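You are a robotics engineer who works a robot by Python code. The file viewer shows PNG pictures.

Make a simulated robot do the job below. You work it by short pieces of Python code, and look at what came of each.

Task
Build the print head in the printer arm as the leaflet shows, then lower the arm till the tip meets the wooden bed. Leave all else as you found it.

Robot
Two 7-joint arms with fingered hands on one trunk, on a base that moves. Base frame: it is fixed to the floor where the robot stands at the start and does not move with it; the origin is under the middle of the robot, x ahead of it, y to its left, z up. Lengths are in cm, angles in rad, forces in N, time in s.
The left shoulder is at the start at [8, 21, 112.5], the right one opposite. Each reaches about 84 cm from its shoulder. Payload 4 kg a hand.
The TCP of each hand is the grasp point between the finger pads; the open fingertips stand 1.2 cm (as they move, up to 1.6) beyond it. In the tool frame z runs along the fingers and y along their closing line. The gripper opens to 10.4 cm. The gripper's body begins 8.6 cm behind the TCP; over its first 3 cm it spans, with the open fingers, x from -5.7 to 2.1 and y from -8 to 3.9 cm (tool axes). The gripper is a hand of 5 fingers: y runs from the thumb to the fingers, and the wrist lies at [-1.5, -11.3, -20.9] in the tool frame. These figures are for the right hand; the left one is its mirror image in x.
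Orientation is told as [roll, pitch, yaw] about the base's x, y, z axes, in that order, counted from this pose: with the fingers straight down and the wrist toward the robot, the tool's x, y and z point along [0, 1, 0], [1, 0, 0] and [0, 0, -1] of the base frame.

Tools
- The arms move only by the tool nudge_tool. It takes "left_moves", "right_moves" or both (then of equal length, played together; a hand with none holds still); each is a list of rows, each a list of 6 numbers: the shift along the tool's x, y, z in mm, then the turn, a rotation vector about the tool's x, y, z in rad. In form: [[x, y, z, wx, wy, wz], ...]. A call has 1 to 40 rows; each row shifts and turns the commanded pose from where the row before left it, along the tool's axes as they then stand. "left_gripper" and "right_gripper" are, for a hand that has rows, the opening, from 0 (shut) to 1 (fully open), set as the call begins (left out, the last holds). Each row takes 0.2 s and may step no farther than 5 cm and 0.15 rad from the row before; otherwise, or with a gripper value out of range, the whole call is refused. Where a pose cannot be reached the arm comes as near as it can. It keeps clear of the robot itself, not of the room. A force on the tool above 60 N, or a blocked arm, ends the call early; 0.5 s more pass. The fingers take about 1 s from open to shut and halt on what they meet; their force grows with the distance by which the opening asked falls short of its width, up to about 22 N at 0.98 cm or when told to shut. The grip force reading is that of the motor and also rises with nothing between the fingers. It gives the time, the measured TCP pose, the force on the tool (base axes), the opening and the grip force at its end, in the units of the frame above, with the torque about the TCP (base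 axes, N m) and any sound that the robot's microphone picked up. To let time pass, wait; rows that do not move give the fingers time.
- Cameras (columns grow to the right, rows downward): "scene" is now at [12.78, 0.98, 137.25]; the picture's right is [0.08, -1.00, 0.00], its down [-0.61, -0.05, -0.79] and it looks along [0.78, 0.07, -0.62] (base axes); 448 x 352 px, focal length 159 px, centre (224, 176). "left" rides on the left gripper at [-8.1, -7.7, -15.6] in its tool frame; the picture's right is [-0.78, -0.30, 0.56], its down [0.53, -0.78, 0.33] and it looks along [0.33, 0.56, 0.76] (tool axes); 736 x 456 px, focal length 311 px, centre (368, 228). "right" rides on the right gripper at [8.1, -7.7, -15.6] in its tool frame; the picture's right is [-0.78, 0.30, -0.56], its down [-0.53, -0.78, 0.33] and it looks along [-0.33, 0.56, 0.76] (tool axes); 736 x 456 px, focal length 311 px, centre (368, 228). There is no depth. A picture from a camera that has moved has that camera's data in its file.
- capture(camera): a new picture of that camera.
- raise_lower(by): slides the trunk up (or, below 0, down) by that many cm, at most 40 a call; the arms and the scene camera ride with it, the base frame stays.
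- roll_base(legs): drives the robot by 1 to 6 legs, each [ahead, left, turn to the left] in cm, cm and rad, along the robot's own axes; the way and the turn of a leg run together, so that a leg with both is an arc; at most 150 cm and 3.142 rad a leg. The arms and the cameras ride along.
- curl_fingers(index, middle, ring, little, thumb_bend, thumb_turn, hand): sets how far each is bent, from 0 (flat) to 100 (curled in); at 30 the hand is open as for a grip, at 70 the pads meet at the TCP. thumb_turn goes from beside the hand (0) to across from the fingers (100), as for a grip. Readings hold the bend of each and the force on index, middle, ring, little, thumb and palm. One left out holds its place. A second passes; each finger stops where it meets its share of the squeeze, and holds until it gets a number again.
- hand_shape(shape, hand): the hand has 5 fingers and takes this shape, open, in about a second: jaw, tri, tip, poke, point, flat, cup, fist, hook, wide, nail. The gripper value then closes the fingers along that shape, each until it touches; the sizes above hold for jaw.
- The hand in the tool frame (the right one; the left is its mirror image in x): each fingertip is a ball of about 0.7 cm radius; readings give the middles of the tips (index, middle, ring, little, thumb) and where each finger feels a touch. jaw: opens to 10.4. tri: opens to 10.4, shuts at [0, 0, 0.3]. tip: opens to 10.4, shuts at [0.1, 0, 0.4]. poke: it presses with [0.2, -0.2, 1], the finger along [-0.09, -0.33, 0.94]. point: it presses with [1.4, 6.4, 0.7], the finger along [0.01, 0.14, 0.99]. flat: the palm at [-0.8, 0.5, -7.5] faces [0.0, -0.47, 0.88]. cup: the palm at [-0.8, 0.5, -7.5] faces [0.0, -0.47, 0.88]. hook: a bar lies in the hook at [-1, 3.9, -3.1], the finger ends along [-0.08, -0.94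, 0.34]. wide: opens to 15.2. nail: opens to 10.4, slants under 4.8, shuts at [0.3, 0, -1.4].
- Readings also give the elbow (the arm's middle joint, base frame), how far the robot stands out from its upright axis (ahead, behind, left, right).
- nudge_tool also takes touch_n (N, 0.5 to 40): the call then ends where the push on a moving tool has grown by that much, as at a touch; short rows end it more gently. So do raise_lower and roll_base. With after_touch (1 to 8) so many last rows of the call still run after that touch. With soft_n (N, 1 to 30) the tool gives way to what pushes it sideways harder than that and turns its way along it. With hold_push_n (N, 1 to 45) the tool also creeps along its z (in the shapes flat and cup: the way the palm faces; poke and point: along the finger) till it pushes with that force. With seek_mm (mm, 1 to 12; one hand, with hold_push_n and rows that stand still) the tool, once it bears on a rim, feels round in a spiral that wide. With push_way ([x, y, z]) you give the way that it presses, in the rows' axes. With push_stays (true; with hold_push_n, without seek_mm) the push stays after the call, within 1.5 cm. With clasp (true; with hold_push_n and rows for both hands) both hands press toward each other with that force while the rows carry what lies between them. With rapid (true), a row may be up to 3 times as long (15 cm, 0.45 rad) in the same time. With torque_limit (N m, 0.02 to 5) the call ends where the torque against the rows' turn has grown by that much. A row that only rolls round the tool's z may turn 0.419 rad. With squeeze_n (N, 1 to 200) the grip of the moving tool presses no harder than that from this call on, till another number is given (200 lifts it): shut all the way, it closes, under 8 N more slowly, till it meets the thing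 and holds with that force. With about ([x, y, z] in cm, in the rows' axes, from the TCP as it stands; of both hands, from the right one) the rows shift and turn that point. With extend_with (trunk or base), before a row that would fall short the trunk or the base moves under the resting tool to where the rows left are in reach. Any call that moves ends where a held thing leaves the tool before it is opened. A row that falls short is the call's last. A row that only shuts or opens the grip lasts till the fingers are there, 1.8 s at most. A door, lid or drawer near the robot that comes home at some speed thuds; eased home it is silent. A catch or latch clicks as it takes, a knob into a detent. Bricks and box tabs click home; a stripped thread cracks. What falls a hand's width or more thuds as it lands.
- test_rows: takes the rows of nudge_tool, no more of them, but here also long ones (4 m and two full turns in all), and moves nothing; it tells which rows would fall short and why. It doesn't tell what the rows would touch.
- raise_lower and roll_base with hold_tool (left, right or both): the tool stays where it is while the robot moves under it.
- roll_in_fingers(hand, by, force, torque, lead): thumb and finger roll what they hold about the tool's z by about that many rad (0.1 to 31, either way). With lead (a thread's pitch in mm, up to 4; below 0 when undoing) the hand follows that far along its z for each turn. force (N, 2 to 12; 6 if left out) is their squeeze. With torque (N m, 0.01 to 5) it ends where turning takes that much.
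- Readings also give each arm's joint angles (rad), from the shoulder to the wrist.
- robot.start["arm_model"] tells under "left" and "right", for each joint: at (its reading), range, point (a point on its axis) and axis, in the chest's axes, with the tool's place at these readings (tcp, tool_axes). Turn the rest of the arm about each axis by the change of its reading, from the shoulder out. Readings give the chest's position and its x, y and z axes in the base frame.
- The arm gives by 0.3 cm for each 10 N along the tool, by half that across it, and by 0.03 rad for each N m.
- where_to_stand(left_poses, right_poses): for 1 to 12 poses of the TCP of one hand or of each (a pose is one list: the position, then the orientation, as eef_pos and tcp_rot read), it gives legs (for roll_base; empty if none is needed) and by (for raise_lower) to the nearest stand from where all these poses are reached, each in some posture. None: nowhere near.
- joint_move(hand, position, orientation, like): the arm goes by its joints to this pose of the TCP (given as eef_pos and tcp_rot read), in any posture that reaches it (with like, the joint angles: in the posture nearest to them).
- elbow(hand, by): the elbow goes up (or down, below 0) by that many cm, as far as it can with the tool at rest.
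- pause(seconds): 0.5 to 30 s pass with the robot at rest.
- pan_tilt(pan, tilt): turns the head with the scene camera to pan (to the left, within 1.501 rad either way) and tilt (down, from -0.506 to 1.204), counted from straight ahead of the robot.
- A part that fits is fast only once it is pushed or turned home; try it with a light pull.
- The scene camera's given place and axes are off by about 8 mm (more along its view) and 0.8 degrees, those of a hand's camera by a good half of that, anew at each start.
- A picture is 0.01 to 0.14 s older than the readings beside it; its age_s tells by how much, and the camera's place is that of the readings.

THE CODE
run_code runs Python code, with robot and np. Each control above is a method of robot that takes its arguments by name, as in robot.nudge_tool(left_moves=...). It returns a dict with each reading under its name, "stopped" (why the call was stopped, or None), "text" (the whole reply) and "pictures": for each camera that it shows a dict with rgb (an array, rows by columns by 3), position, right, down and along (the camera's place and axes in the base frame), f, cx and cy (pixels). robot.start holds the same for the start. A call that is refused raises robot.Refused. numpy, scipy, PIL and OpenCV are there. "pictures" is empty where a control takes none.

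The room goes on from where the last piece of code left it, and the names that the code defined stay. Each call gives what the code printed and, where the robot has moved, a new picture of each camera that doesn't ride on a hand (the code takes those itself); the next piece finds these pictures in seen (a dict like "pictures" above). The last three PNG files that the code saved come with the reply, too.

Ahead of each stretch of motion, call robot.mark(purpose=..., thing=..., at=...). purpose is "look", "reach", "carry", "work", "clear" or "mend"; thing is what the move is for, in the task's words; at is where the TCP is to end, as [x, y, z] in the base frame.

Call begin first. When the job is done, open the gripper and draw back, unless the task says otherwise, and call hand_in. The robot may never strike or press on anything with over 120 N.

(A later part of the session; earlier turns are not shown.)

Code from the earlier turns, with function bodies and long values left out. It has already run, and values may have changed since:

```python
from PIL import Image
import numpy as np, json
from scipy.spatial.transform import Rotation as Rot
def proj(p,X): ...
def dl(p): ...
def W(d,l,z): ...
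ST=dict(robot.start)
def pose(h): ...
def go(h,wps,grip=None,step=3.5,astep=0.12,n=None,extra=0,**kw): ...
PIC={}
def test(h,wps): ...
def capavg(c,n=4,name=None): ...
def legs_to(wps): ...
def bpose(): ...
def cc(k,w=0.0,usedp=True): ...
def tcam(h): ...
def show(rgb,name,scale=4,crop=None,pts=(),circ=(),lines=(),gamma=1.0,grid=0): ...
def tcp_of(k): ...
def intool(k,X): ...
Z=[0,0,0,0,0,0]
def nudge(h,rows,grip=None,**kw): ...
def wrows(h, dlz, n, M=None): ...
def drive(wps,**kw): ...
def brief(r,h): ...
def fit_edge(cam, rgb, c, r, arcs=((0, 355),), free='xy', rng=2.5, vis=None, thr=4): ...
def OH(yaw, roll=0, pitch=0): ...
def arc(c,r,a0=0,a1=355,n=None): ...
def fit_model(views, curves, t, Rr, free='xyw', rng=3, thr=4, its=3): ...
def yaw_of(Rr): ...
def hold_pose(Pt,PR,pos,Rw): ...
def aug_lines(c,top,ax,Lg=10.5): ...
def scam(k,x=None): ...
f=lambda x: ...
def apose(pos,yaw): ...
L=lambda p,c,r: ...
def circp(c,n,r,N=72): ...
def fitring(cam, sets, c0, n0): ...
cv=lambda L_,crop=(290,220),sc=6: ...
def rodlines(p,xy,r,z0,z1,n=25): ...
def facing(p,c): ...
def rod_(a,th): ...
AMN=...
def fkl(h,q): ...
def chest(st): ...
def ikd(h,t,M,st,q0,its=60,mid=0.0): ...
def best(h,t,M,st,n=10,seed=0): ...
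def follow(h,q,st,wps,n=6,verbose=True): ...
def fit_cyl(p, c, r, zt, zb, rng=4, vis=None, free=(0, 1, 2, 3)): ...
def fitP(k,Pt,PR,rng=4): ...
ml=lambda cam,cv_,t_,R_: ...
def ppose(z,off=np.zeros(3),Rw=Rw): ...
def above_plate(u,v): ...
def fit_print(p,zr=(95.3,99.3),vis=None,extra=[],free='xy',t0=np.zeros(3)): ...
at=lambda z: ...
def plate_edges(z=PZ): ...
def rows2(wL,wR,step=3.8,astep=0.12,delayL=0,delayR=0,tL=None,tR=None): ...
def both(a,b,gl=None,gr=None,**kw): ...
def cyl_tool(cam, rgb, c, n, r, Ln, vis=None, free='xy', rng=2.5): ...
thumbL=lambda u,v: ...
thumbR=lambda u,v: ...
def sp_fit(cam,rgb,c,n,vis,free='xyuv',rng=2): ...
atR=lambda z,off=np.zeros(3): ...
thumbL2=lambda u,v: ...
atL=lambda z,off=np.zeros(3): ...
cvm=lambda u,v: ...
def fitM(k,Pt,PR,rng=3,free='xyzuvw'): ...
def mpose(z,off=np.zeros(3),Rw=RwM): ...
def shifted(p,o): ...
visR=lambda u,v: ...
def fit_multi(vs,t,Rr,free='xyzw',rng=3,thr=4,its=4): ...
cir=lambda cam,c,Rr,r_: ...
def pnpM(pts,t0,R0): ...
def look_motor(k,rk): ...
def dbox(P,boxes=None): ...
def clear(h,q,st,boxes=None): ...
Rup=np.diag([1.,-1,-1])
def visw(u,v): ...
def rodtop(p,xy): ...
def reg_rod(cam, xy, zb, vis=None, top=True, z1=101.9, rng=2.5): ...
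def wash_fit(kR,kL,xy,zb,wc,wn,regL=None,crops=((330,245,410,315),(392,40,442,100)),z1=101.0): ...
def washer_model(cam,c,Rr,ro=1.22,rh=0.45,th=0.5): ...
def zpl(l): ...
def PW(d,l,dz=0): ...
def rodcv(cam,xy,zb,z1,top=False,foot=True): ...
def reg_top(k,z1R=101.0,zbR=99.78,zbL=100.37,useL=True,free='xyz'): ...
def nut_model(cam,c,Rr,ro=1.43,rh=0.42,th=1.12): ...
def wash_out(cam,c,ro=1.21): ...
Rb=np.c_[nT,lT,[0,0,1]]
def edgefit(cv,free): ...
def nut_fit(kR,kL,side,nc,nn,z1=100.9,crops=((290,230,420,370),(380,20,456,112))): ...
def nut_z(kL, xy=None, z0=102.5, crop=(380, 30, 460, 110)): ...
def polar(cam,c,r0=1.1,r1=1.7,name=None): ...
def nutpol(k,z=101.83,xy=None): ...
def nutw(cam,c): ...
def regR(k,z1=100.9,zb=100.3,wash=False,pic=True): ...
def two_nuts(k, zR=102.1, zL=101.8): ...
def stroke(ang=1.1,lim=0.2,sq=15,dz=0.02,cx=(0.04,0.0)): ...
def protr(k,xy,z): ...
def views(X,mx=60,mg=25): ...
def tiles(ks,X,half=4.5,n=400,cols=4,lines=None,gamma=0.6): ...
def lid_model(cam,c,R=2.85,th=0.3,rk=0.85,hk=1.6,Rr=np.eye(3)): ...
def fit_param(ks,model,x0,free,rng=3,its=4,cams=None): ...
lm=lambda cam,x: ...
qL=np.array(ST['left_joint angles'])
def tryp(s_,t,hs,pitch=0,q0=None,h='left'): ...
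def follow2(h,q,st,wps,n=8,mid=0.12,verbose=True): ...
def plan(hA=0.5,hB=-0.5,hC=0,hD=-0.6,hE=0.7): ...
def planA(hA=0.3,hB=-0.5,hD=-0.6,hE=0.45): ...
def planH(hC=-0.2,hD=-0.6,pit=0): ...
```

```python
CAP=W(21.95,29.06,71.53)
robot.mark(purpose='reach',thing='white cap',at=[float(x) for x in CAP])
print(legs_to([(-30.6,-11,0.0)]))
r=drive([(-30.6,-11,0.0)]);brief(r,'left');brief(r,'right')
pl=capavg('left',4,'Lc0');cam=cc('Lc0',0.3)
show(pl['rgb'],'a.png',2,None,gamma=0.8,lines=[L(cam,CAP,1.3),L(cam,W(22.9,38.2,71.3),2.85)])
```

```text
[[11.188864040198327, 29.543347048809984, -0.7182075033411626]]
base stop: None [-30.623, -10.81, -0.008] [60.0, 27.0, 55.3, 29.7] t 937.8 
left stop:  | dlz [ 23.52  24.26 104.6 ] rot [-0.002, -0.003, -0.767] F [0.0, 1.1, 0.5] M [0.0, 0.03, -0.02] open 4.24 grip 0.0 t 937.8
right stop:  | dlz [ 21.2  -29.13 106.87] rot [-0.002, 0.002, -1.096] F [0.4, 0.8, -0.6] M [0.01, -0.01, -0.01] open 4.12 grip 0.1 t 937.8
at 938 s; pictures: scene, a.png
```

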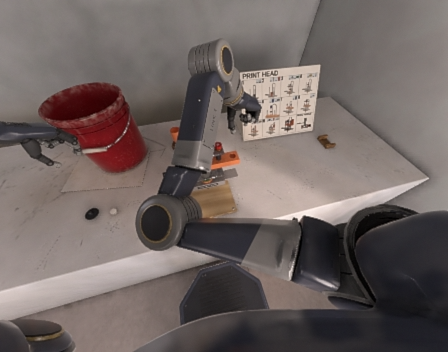

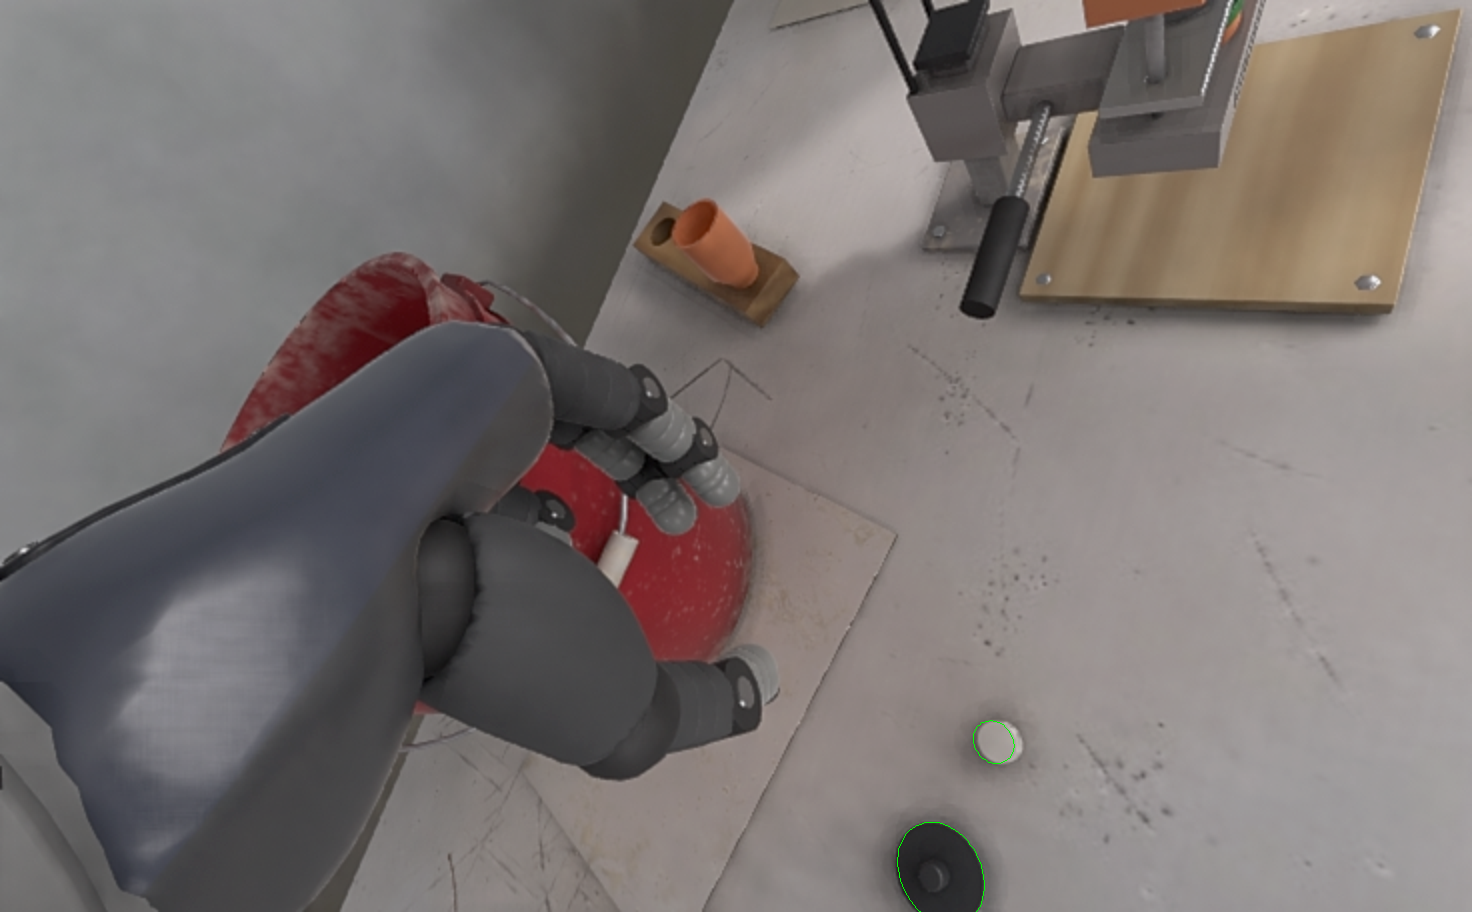

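```python
st=(*bpose(),ST['chest position'][2]);qR=np.array(ST['right_joint angles']);tcr=tcam('right')
def seefrom(t,M,Xs,tc): return proj(tc,(np.array(Xs)-t)@M).round()
for pos,hd in (((10,-44,108),0.8),((8,-44,108),0.6),((10,-42,110),0.7),((6,-44,106),0.5)):
    t_=W(*pos);q,o=follow2('right',qR,st,[(W(17,-36,108),OH(-0.4)),(t_,OH(hd))],mid=0.05,verbose=False)
    print(pos,hd,np.round(o,2).tolist(),q.round(2),seefrom(t_,OH(hd),[W(20.5,-15.6,105),W(20.5,-27,105),W(20.5,-27,95)],tcr).tolist())
cam=cc('Lc0',0.3);print(fit_cyl(cam,CAP,1.3,71.53,70.12,free=(0,1)),dl(fit_cyl(cam,CAP,1.3,71.53,70.12,free=(0,1))[0]))
```

```text
(10, -44, 108) 0.8 [[0.0, 0.48, 13.0], [0.0, 0.04, 19.9]] [-0.27  2.04  1.5   1.73 -1.53 -1.97 -2.18] [[340.0, -10.0], [377.0, 87.0], [328.0, 144.0]]
(8, -44, 108) 0.6 [[0.0, 0.48, 13.0], [0.0, 0.08, 19.8]] [-0.33  2.04  1.41  1.87 -1.51 -1.93 -2.09] [[299.0, -40.0], [356.0, 65.0], [311.0, 128.0]]
(10, -42, 110) 0.7 [[0.0, 0.48, 13.0], [0.0, 0.05, 19.9]] [-0.38  2.06  1.4   1.79 -1.52 -1.95 -2.04] [[311.0, 8.0], [356.0, 108.0], [312.0, 161.0]]
(6, -44, 106) 0.5 [[0.0, 0.48, 13.0], [0.0, 0.12, 19.6]] [-0.34  2.01  1.41  1.99 -1.49 -1.89 -2.11] [[293.0, -78.0], [363.0, 35.0], [314.0, 107.0]]
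(array([55.33, 51.6 , 71.53]), np.float64(1.3), 0.25, 64) [21.7  28.96 71.53]
at 938 s; pictures: none, as the robot has not moved
```

```python
CAP=W(21.8,29.0,71.53);MA=OH(0.15);tA=W(21.8,29.0,71.43)
wL=[(W(22.3,27.5,88),OH(-0.15)),(tA+[0,0,6],MA),(tA+[0,0,2.8],MA)]
wR=[(W(17,-38,107),OH(-0.85)),(W(6,-48,98),OH(-0.3))]
a,b=rows2(wL,wR,step=3.5,astep=0.12)
r=robot.test_rows(left_moves=a,right_moves=b);print(r['text'])
if r['text'].count('every row is in reach')>=1 and 'fall short' not in r['text']:
    robot.mark(purpose='reach',thing='white cap',at=[float(x) for x in tA])
    r=both(a+[Z],b+[Z],gl=0.42)
    pl=capavg('left',4,'Lc1');cam=cc('Lc1',0.3)
    res=fit_cyl(cam,CAP,1.3,71.53,70.12,free=(0,1,2));print(res,dl(res[0]),intool('Lc1',res[0]).round(2),r['left_fingertips'])
    show(pl['rgb'],'a.png',5,(290,200,480,370),gamma=1.0,lines=[L(cam,res[0],res[1]),L(cam,res[0]-[0,0,1.41],res[1])])
```

```text
every row is in reach
left fingertips at the last pose, as now bent (base frame): [[58.4, 52.1, 73.9], [57.5, 53.7, 73.9], [53.7, 53.3, 79.9], [52.9, 54.2, 80.5], [53.0, 50.1, 74.0]]
right fingertips at the last pose, as now bent (base frame): [[70.3, -25.9, 97.5], [67.2, -26.9, 102.6], [67.0, -28.6, 103.5], [67.0, -29.7, 104.1], [64.7, -26.2, 97.6]]
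left stop:  | dlz [22.   28.82 74.46] rot [0.002, 0.006, 0.148] F [-0.3, 0.7, -0.7] M [0.03, -0.02, -0.01] open 4.3 grip 0.0 t 941.1
right stop:  | dlz [  5.7  -48.12  98.04] rot [0.001, -0.001, -0.304] F [1.0, 0.7, 0.1] M [0.01, 0.01, 0.01] open 4.12 grip 0.1 t 941.1
(array([55.3 , 51.71, 71.53]), np.float64(1.2940465744374903), 0.12, 61) [21.71 29.07 71.53] [ 0.25 -0.25  2.9 ] [[-0.91, 2.88, 0.38], [0.97, 2.86, 0.36], [2.52, -0.71, -5.56], [3.64, -0.92, -6.19], [0.0, -2.95, 0.33]]
at 941 s; pictures: scene, a.png
```

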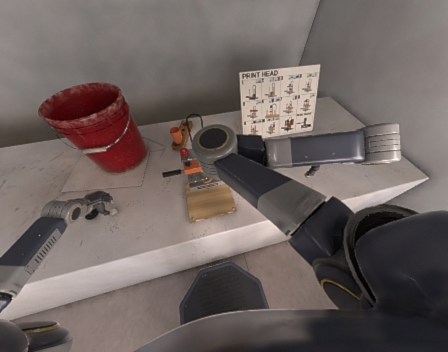

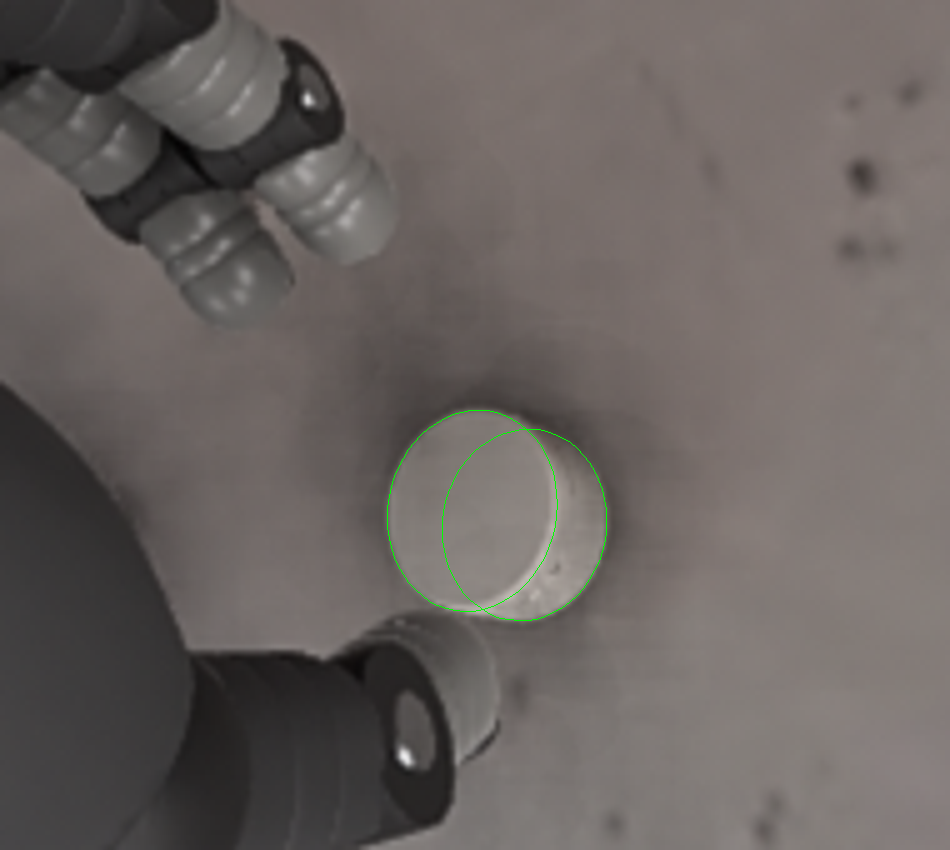

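```python
r=nudge('left',[[2.0,-2.6,15,0,0,0],[0,0,15.3,0,0,0],Z])
pl=capavg('left',4,'Lc2');cam=cc('Lc2',0.3);CAP=W(21.71,29.07,71.53)
res=fit_cyl(cam,CAP,1.3,71.53,70.12,free=(0,1));it=intool('Lc2',res[0]);print(res[2:],dl(res[0]),it.round(2))
if abs(it[0])<0.25 and abs(it[1])<0.4 and -0.36<it[2]<0.03:
    r=nudge('left',[Z,Z],grip=0,squeeze_n=7)
    print(r['left_finger forces'],r.get('left_touch'),r['left_fingertips'])
    if r['left_opening']>1.8:
        robot.mark(purpose='carry',thing='white cap',at=[float(x) for x in W(20.5,-15.6,104.9)])
        r=nudge('left',wrows('left',[0,-0.2,2.4],2));print(r['left_finger forces'],r.get('left_touch'))
    pl=capavg('left',4,'Lc3');tl=tcam('left')
    for free in ('xy','xyuv'):
        c_,n_,i_,ln=cyl_tool(tl,pl['rgb'],[0,0.05,it[2]],np.array([0,0,1.]),1.3,1.41,free=free,rng=3);print(free,c_.round(2),n_.round(3),i_)
    show(pl['rgb'],'a.png',8,(315,230,425,335),lines=ln)
```

```text
left stop:  | dlz [21.8  29.24 71.3 ] rot [0.002, 0.004, 0.148] F [-0.3, 0.6, 0.7] M [-0.03, -0.01, 0.03] open 4.3 grip 0.1 t 942.1
(0.13, 64) [21.78 29.14 71.53] [-0.06  0.08 -0.24]
left stop:  | dlz [21.8  29.24 71.34] rot [0.002, 0.004, 0.148] F [0.1, -0.3, 0.2] M [-0.02, 0.02, -0.03] open 1.62 grip 4.9 t 943.8
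   left_mean force : [0.04, -0.02, 0.19]
   left_touch : [[-0.7, 0.95, 0.43], [0.51, 0.89, 0.24], None, None, [-0.02, -1.36, 0.17]]
[3.2, 1.1, 0.0, 0.0, 4.6, 0.0] [[-0.7, 0.95, 0.43], [0.51, 0.89, 0.24], None, None, [-0.02, -1.36, 0.17]] [[-1.02, 1.5, 0.49], [0.91, 1.29, 0.42], [2.49, -0.7, -5.8], [3.53, -0.68, -6.4], [0.08, -2.02, 0.34]]
xy [-0.08 -0.03 -0.24] [-0. -0.  1.] (0.13, 63, [0.006, 0.006])
xyuv [-0.12 -0.08 -0.24] [0.05 0.06 1.  ] (0.23, 62, [0.033, 0.032, 0.038, 0.037])
at 944 s; pictures: scene, a.png
```

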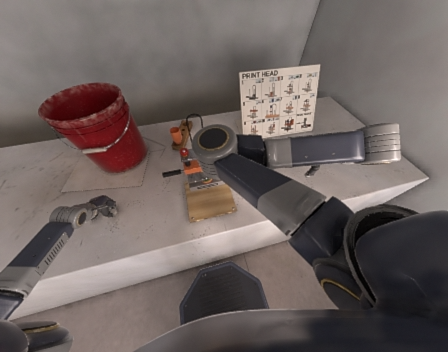

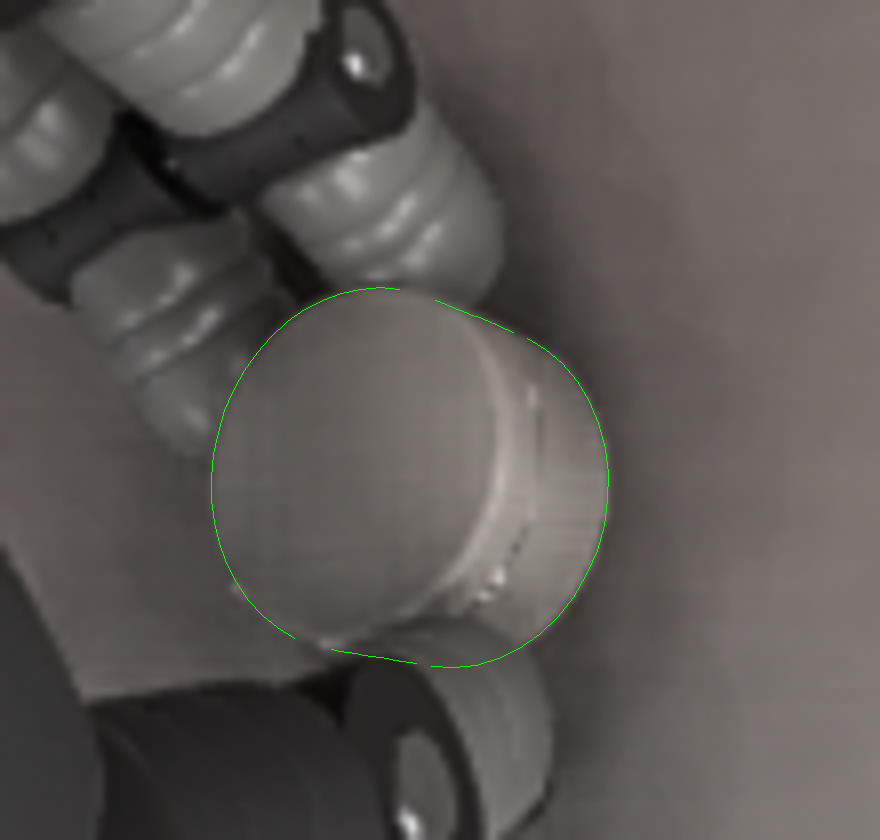

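```python
cpc=np.array([-0.08,-0.03,-0.24]);MB=OH(-0.4);SH=W(20.52,-15.625,104.5)
tB=np.array([*SH[:2],106.6+1.41])-MB@cpc
robot.mark(purpose='carry',thing='white cap',at=[float(x) for x in W(20.5,-15.6,104.7)])
t,M=pose('left')
wps=[(t+[0,0,1.0],M),(t+[0,0,4],M),(W(21,24,92),OH(0.05)),(W(20.6,6,107),OH(-0.25)),(W(20.5,-10,109),MB),(tB+[0,0,0.6],MB),(tB,MB)]
r=test('left',wps)
if 'every row is in reach' in r['text']:
    r=go('left',wps,step=3.4,extra=2);print(r['left_finger forces'],r.get('left_touch'))
    pl=capavg('left',4,'Lc4');cam=cc('Lc4',0.3)
    sq=lambda h,z:[W(20.52+a*h,-15.625+b*h,z) for a,b in ((1,1),(1,-1),(-1,-1),(-1,1),(1,1))]
    lines=[L(cam,SH,0.28),L(cam,SH-[0,0,1],0.28),L(cam,W(20.52,-21.43,101.9),1.43),L(cam,W(20.52,-9.82,101.8),1.43),[tuple(q) for q in proj(cam,np.array(sq(1.975,103.5)))],L(cam,W(20.52,-27.07,94.64),1.25)]
    show(pl['rgb'],'a.png',4,(280,110,620,390),gamma=0.7,lines=lines)
```

```text
every row is in reach
left fingertips at the last pose, as now bent (base frame): [[71.1, 8.1, 107.2], [71.0, 10.0, 107.3], [69.0, 11.6, 113.5], [69.0, 12.7, 114.1], [67.7, 9.3, 107.3]]
left stop:  | dlz [ 20.29 -15.75 107.65] rot [0.004, -0.009, -0.397] F [0.3, 0.1, 1.0] M [0.01, 0.02, 0.01] open 1.66 grip 6.8 t 949.9
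   left_mean force : [-0.1, -0.2, -0.17]
   left_touch : [[-0.68, 1.14, 0.42], [0.59, 0.87, 0.16], None, None, [-0.05, -1.38, 0.24]]
[5.7, 2.2, 0.0, 0.1, 7.2, 0.1] [[-0.68, 1.14, 0.42], [0.59, 0.87, 0.16], None, None, [-0.05, -1.38, 0.24]]
at 950 s; pictures: scene, a.png
```

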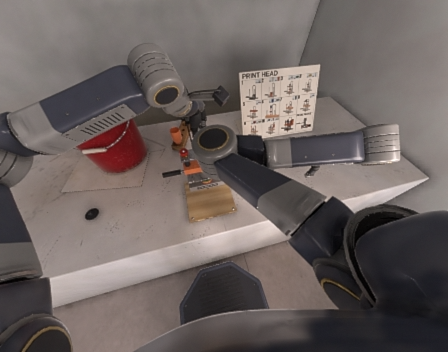

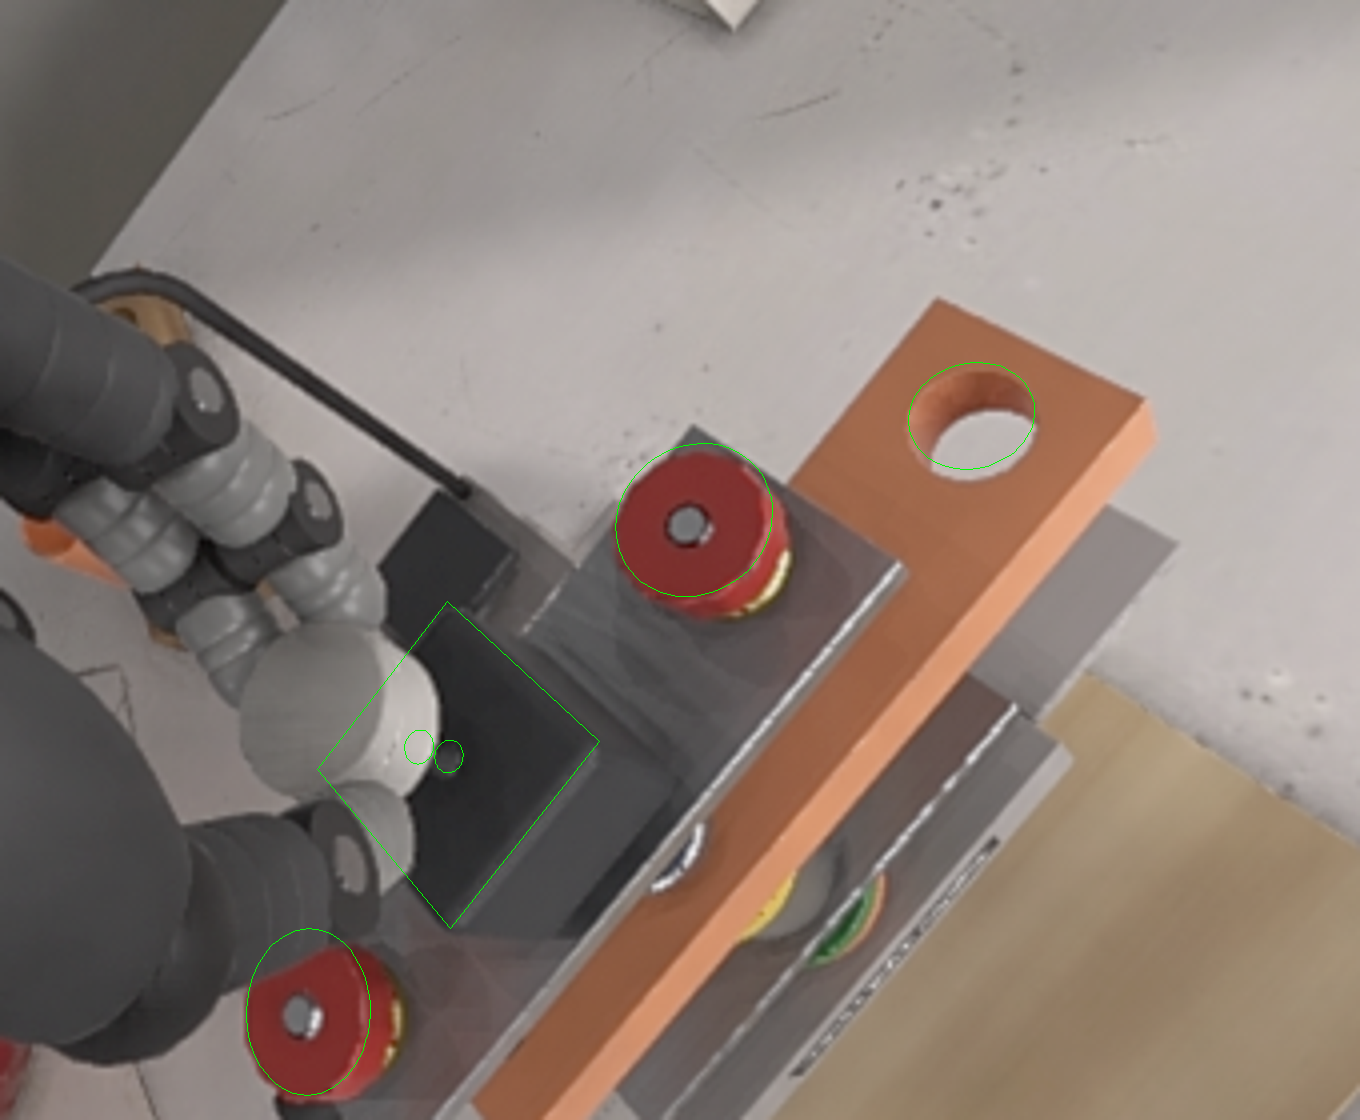

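```python
NL=W(20.52,-9.82,101.84);NR=W(20.52,-21.43,101.92)
def reg_nuts(k,free='xyz',which='LR',dz=0):
    cam=cc(k,0.3);cv_=[]
    for nm,c in (('L',NL),('R',NR)):
        if nm in which: cv_+=nutw(cam,c+[0,0,dz])
    res=fit_model([(cam,cam['rgb'],None)],cv_,np.zeros(3),np.eye(3),free=free,rng=3.5,its=5)
    return res[0],res[2:],ml(cam,cv_,res[0],res[1])
S_=[]
for k in ('Rn1p','Rn1n','Rn1i','Rn1o','Lc4'):
    o,i_,ln=reg_nuts(k);cam=shifted(cc(k,0.3),o);print(k,(o@Rb).round(2),i_);S_.append(cam)
def shaft_m(cam,x):
    c=W(x[0],x[1],0);a0=facing(cam,c)
    return [arc(c+[0,0,x[2]-0.03],x[3]-0.02,a0+95,a0+265,14)]+rodlines(cam,c,x[3],103.6,x[2]-0.15,8)
xs,e_,n_=fit_param(None,shaft_m,[20.52,-15.625,104.55,0.29],[0,1,2,3],rng=2.5,cams=S_[:4]);print(xs.round(3),e_,n_)
im=Image.new('RGB',(2000,400))
for i,cam in enumerate(S_):
    u=proj(cam,SH[None]-[0,0,.5])[0];im.paste(show(cam['rgb'],None,12.5,(int(u[0])-16,int(u[1])-16,int(u[0])+16,int(u[1])+16),gamma=0.6,lines=ml(cam,shaft_m(cam,xs),np.zeros(3),np.eye(3))+[L(cam,W(xs[0],xs[1],103.5),0.29)]),(400*i,0))
im.save('a.png')
tl=tcam('left')
for free in ('xy','xyuv'):
    c_,n_,i_,ln=cyl_tool(tl,PIC['Lc4']['rgb'],cpc,np.array([0,0,1.]),1.3,1.41,free=free,rng=3);print(free,c_.round(2),n_.round(3),i_)
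show(PIC['Lc4']['rgb'],'b.png',8,(315,230,425,335),lines=ln)
t,M=tcp_of('Lc4');print('cap bottom',dl(t-o+M@(c_+1.41*n_)),dl(t-o+M@(cpc+[0,0,1.41])))
cam=S_[-1];print(fit_edge(cam,cam['rgb'],W(20.52,-27.07,94.64),1.25,free='xyr')[:4],dl(fit_edge(cam,cam['rgb'],W(20.52,-27.07,94.64),1.25,free='xyr')[0]))
```

```text
Rn1p [ 0.02 -0.01 -0.14] (0.26, 141, [0.004, 0.004, 0.013])
Rn1n [ 0.09  0.   -0.09] (0.25, 161, [0.005, 0.004, 0.007])
Rn1i [ 0.04 -0.01 -0.16] (0.26, 147, [0.007, 0.006, 0.011])
Rn1o [ 0.02 -0.08 -0.11] (0.27, 156, [0.003, 0.003, 0.008])
Lc4 [-0.15  0.03  0.19] (0.37, 129, [0.01, 0.011, 0.02])
[ 20.5  -15.64 104.64   0.29] 0.35 94
xy [-0.    0.05 -0.24] [-0. -0.  1.] (0.23, 48, [0.007, 0.009])
xyuv [-0.05 -0.04 -0.24] [0.05 0.11 0.99] (0.25, 49, [0.042, 0.03, 0.037, 0.049])
cap bottom [ 20.6  -15.8  106.28] [ 20.42 -15.84 106.27]
(array([73.75, -1.12, 94.64]), np.float64(1.2802618094726614), 0.1319050560290755, 67) [ 20.49 -26.88  94.64]
at 950 s; pictures: a.png, b.png
```

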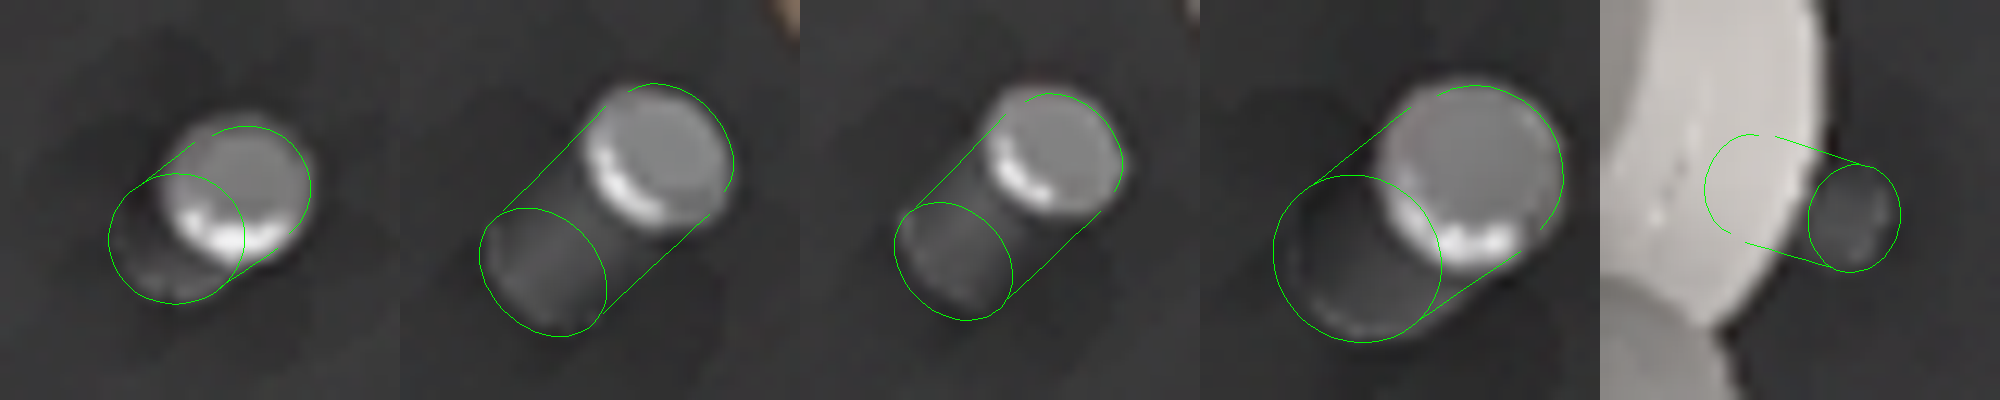

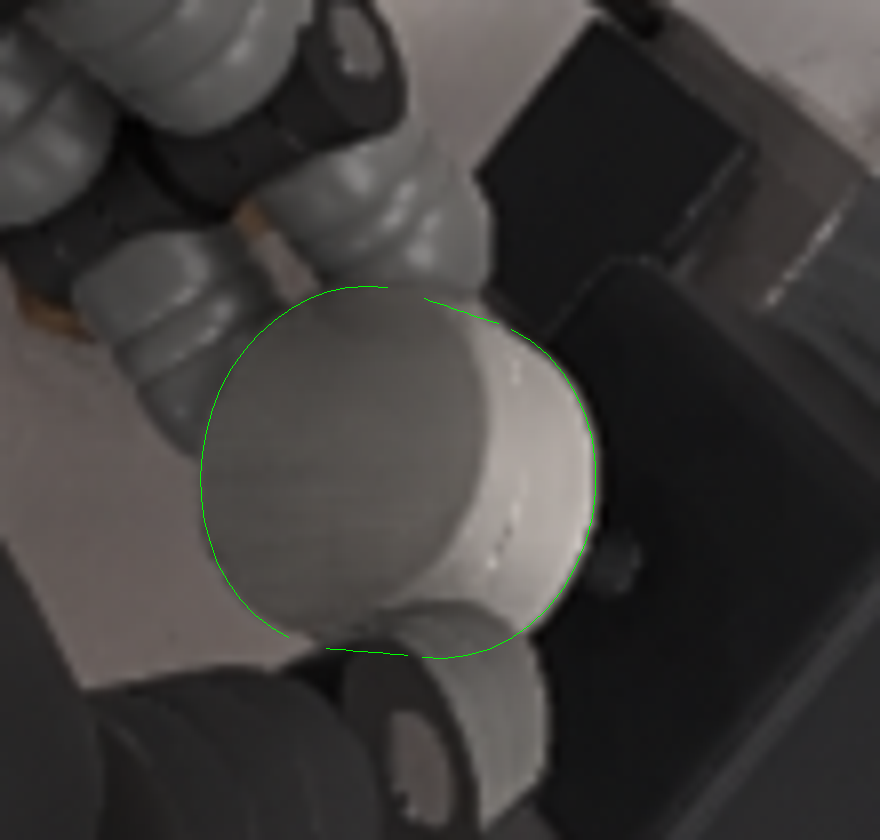

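```python
def cap_model(cam,c,Rr,r=1.3,h=1.41):
    pm=dict(position=Rr.T@(cam['position']-c));a0=facing(pm,np.zeros(3))
    return [arc([0,0,-0.03],r-0.02,a0+95,a0+265,30),arc([0,0,-0.01],r-0.09,a0-70,a0+70,24),arc([0,0,-h+0.02],r-0.01,a0-80,a0+80,24)]+rodlines(pm,np.zeros(3),r,-h+0.1,-0.1,8)
def cap_in_hand(k,c0):
    tl=tcam('left');o=[]
    for free in ('xy','xyuv'):
        cv_=cap_model(tl,c0,Rup);res=fit_model([(tl,PIC[k]['rgb'],None)],cv_,c0,Rup,free=free,rng=2.5,its=5,thr=3)
        print(k,free,res[0].round(2),(-res[1][:,2]).round(3),'bottom',(res[0]-1.41*res[1][:,2]).round(2),res[2:]);o.append(res[0]-1.41*res[1][:,2])
    return o,ml(tl,cv_,res[0],res[1])
for k in ('Lc2','Lc3','Lc4'): bs,ln=cap_in_hand(k,cpc)
b=dl(t-o+M@np.mean(bs,0));print(b)
dd=np.array([20.52,-15.62])-b[:2]
r=nudge('left',wrows('left',[*dd,-1.25],2)+[Z])
pl=capavg('left',4,'Lc5');o,i_,ln2=reg_nuts('Lc5');bs,ln=cap_in_hand('Lc5',cpc);t,M=tcp_of('Lc5')
print((o@Rb).round(2),i_,[dl(t-o+M@b_) for b_ in bs])
o2,i_,_=reg_nuts('Lc5','xy');print((o2@Rb).round(2),i_,[dl(t-o2+M@b_) for b_ in bs])
show(pl['rgb'],'a.png',5,(310,180,520,400),gamma=0.7,lines=ln+ln2)
```

```text
Lc2 xy [-0.04  0.1  -0.24] [-0. -0.  1.] bottom [-0.04  0.1   1.17] (0.25, 86, [0.005, 0.005])
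Lc2 xyuv [-0.04  0.11 -0.24] [0.01 0.01 1.  ] bottom [-0.02  0.12  1.17] (0.23, 84, [0.006, 0.006, 0.008, 0.007])
Lc3 xy [-0.08 -0.03 -0.24] [-0. -0.  1.] bottom [-0.08 -0.03  1.17] (0.26, 83, [0.005, 0.007])
Lc3 xyuv [-0.08 -0.04 -0.24] [0.   0.01 1.  ] bottom [-0.08 -0.03  1.17] (0.27, 82, [0.007, 0.01, 0.013, 0.008])
Lc4 xy [-0.02  0.02 -0.24] [-0. -0.  1.] bottom [-0.02  0.02  1.17] (0.35, 58, [0.006, 0.007])
Lc4 xyuv [-0.06  0.09 -0.24] [ 0.02 -0.07  1.  ] bottom [-0.02 -0.01  1.17] (0.13, 55, [0.005, 0.007, 0.009, 0.007])
[ 20.48 -15.8  106.27]
left stop:  | dlz [ 20.31 -15.57 106.38] rot [0.004, -0.009, -0.397] F [0.6, 0.2, -0.7] M [0.01, -0.03, -0.01] open 1.66 grip 7.2 t 950.7
   left_touch : [[-0.7, 1.2, 0.39], [0.64, 0.89, 0.14], None, None, [0.02, -1.38, 0.19]]
Lc5 xy [-0.02  0.03 -0.24] [-0. -0.  1.] bottom [-0.02  0.03  1.17] (0.26, 58, [0.006, 0.008])
Lc5 xyuv [-0.06  0.09 -0.24] [ 0.02 -0.07  1.  ] bottom [-0.03 -0.01  1.17] (0.13, 57, [0.005, 0.007, 0.009, 0.007])
[-0.02  0.02 -0.05] (0.25, 129, [0.008, 0.01, 0.016]) [array([ 20.38, -15.65, 105.23]), array([ 20.34, -15.64, 105.23])]
[-0.04  0.01  0.  ] (0.37, 136, [0.006, 0.005]) [array([ 20.4 , -15.64, 105.18]), array([ 20.36, -15.63, 105.18])]
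at 951 s; pictures: scene, a.png
```

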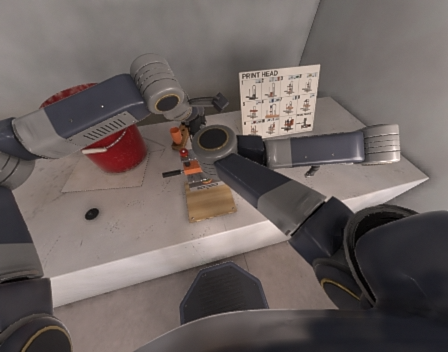

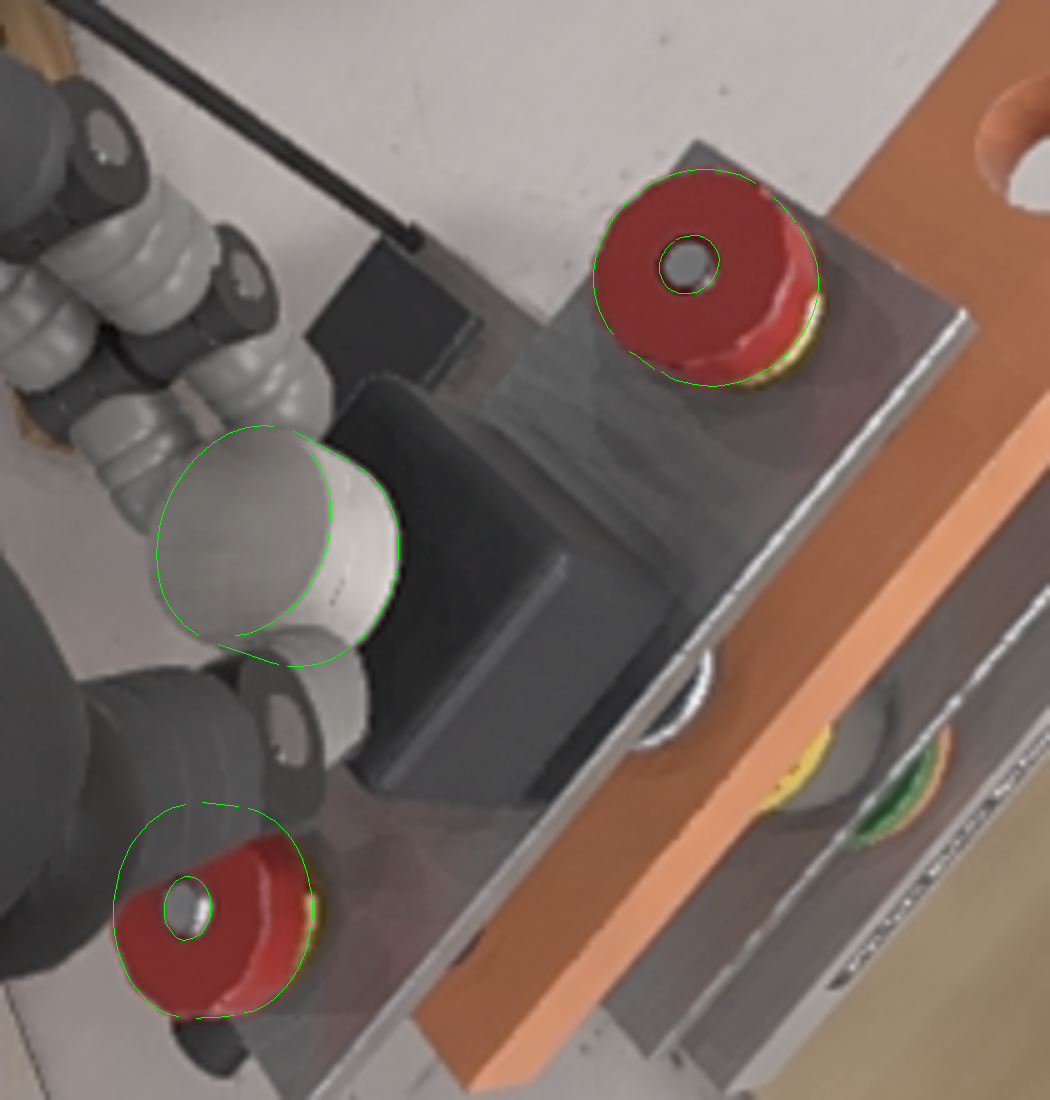

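```python
row=wrows('left',[0.15,0.02,-0.25],1)[0];row[3:]=[-0.055,-0.015,0]
r=nudge('left',[row,Z],about=[-0.03,0,1.17])
pl=capavg('left',4,'Lc6');o,i_,ln2=reg_nuts('Lc6');bs,ln=cap_in_hand('Lc6',np.array([-0.04,0.06,-0.24]));t,M=tcp_of('Lc6')
print((o@Rb).round(2),i_,[dl(t-o+M@b_) for b_ in bs])
o2,i_,_=reg_nuts('Lc6','xy');print((o2@Rb).round(2),i_,[dl(t-o2+M@b_) for b_ in bs],(M@np.array([0.02,-0.07,1]))@Rb)
show(pl['rgb'],'a.png',5,(310,180,520,400),gamma=0.7,lines=ln+ln2)
```

```text
left stop:  | dlz [ 20.45 -15.69 106.14] rot [-0.015, -0.059, -0.396] F [-0.4, -0.4, -1.3] M [0.02, -0.02, 0.0] open 1.66 grip 6.9 t 951.3
   left_touch : [[-0.82, 1.16, 0.42], [0.59, 0.81, 0.22], None, None, [-0.02, -1.44, 0.18]]
Lc6 xy [-0.03  0.03 -0.24] [-0. -0.  1.] bottom [-0.03  0.03  1.17] (0.35, 60, [0.006, 0.008])
Lc6 xyuv [-0.06  0.11 -0.24] [ 0.03 -0.06  1.  ] bottom [-0.01  0.02  1.17] (0.13, 61, [0.005, 0.007, 0.009, 0.006])
[ 0.03  0.   -0.02] (0.25, 128, [0.008, 0.008, 0.014]) [array([ 20.48, -15.62, 104.96]), array([ 20.48, -15.6 , 104.97])]
[ 0.02 -0.    0.  ] (0.25, 131, [0.005, 0.005]) [array([ 20.49, -15.61, 104.95]), array([ 20.49, -15.6 , 104.95])] [-0.01  0.01 -1.  ]
at 951 s; pictures: scene, a.png
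```

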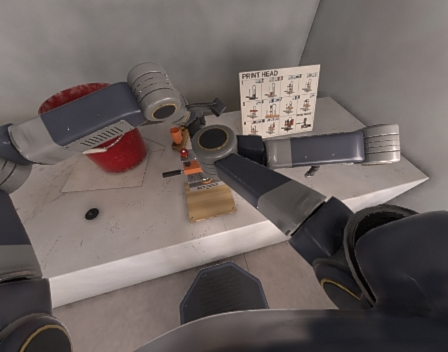

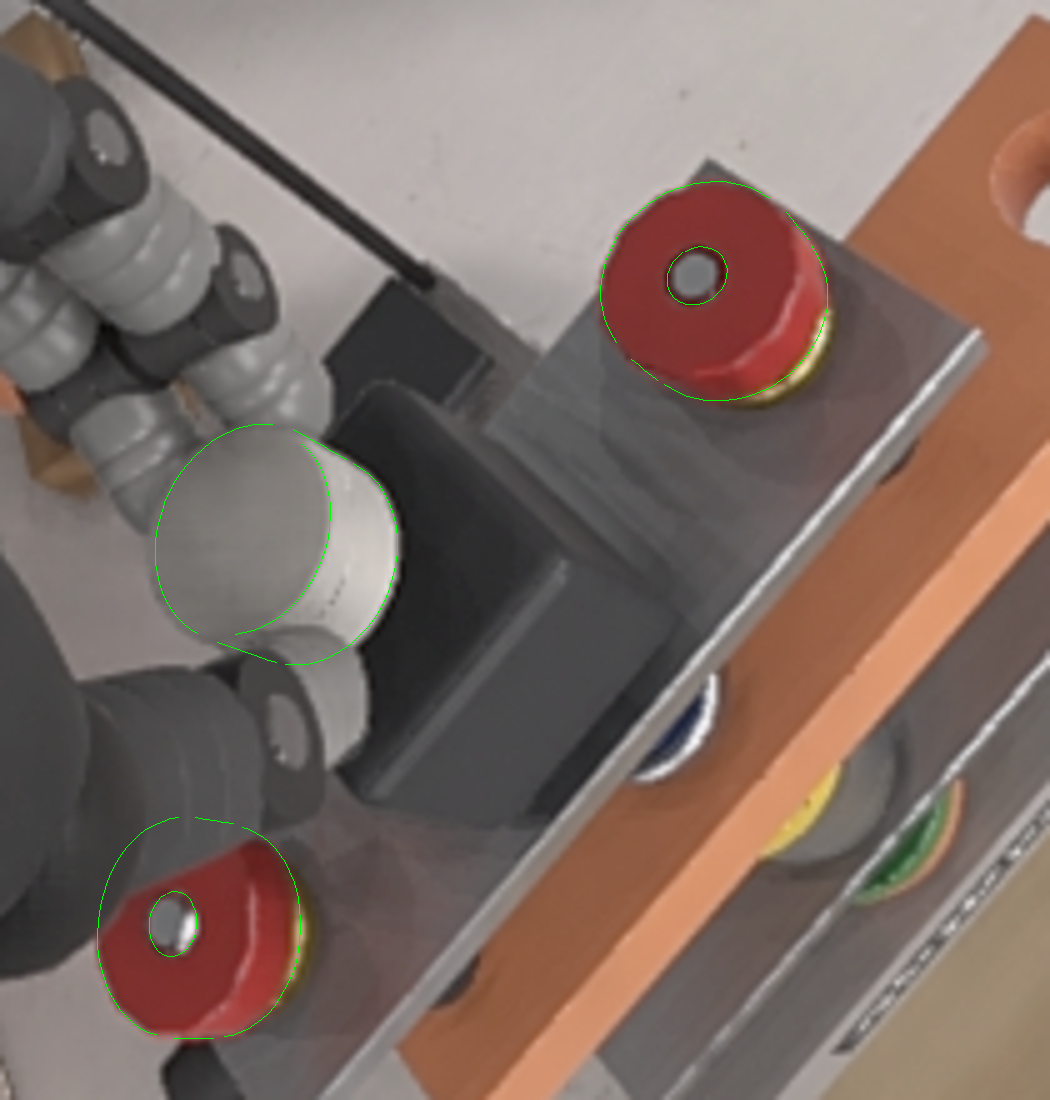

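```python
r=nudge('left',wrows('left',[0.03,0,-0.15],1)+wrows('left',[0,0,-1.6],9),touch_n=4)
print(r['left_finger forces'],r.get('left_touch'),r.get('sound'))
def cap_world(k,z0):
    o,i_,ln2=reg_nuts(k);cam=shifted(cc(k,0.3),o);c0=W(20.52,-15.62,z0)
    res=fit_model([(cam,cam['rgb'],None)],cap_model(cam,c0,np.eye(3)),c0,np.eye(3),free='z',rng=4,its=5,thr=3)
    res2=fit_model([(cam,cam['rgb'],None)],cap_model(cam,c0,np.eye(3)),res[0],np.eye(3),free='xyuv',rng=2,its=5,thr=3)
    print('reg',(o@Rb).round(2),'cap top on the axis',dl(res[0]),res[2:],'free',dl(res2[0]),(res2[1][:,2]@Rb).round(3),res2[2:])
    u=proj(cam,res[0][None])[0]
    show(cam['rgb'],'a.png',8,(int(u[0])-55,int(u[1])-50,int(u[0])+75,int(u[1])+70),gamma=0.7,lines=ml(cam,cap_model(cam,c0,np.eye(3)),res2[0],res2[1]))
pl=capavg('left',4,'Lc7');cap_world('Lc7',r['left_eef_pos'][2]+0.24)
```

```text
left stop: stopped in row 7 (left hand): the force on the tool changed by as much | dlz [ 20.26 -15.47 105.45] rot [-0.015, -0.059, -0.396] F [0.7, -0.9, 1.8] M [-0.02, -0.01, 0.03] open 1.68 grip 7.0 t 953.2
   left_touch : [[-0.72, 1.06, 0.36], [0.58, 0.92, 0.23], None, None, [0.08, -1.44, 0.23]]
[6.0, 2.2, 0.1, 0.0, 7.3, 0.0] [[-0.72, 1.06, 0.36], [0.58, 0.92, 0.23], None, None, [0.08, -1.44, 0.23]] None
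reg [-0.04  0.07 -0.06] cap top on the axis [ 20.52 -15.62 105.75] (0.5, 60, [0.011]) free [ 20.48 -15.58 105.75] [ 0.01 -0.01  1.  ] (0.13, 63, [0.007, 0.005, 0.007, 0.008])
at 953 s; pictures: scene, a.png
```

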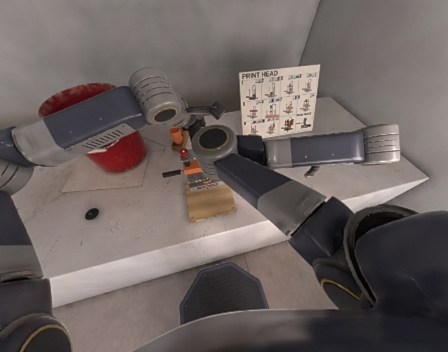

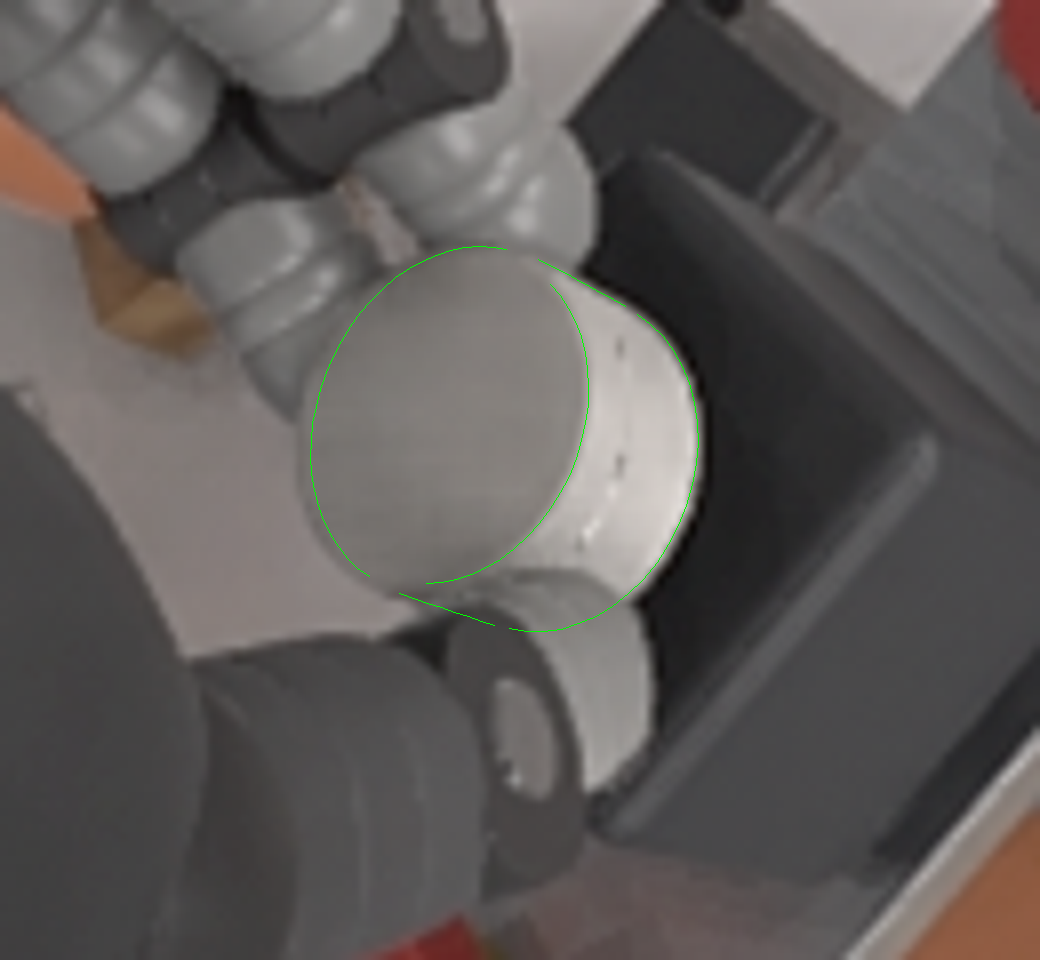

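```python
robot.mark(purpose='work',thing='white cap',at=[float(x) for x in W(20.4,-15.6,104.6)])
r=nudge('left',[Z],grip=0,squeeze_n=16)
r=nudge('left',wrows('left',[0.04,-0.03,-1.3],10),touch_n=12)
print(r['left_finger forces'],r.get('left_touch'),r.get('sound'))
pl=capavg('left',4,'Lc8');cap_world('Lc8',r['left_eef_pos'][2]+0.3)
```

```text
left stop:  | dlz [ 20.27 -15.48 105.43] rot [-0.015, -0.059, -0.396] F [-0.5, 0.3, 1.5] M [0.01, -0.02, 0.0] open 1.51 grip 16.0 t 953.8
   left_mean force : [0.12, 0.04, 1.07]
   left_touch : [[-0.7, 1.15, 0.42], [0.5, 0.85, 0.47], None, None, [-0.05, -1.29, 0.13]]
left stop: stopped in row 7 (left hand): the force on the tool changed by as much | dlz [ 20.42 -15.56 105.39] rot [-0.015, -0.059, -0.396] F [0.4, -0.4, 3.3] M [-0.02, -0.01, 0.02] open 1.48 grip 16.2 t 955.7
   left_touch : [[-0.72, 1.09, 0.28], [0.6, 0.83, 0.52], None, None, [-0.12, -1.27, 0.18]]
[11.2, 8.2, 0.0, 0.1, 16.1, 0.1] [[-0.72, 1.09, 0.28], [0.6, 0.83, 0.52], None, None, [-0.12, -1.27, 0.18]] None
reg [-0.01  0.05 -0.08] cap top on the axis [ 20.52 -15.62 105.79] (0.25, 42, [0.01]) free [ 20.55 -15.6  105.79] [0.02 0.04 1.  ] (0.2, 50, [0.013, 0.008, 0.009, 0.014])
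at 956 s; pictures: scene, a.png
```

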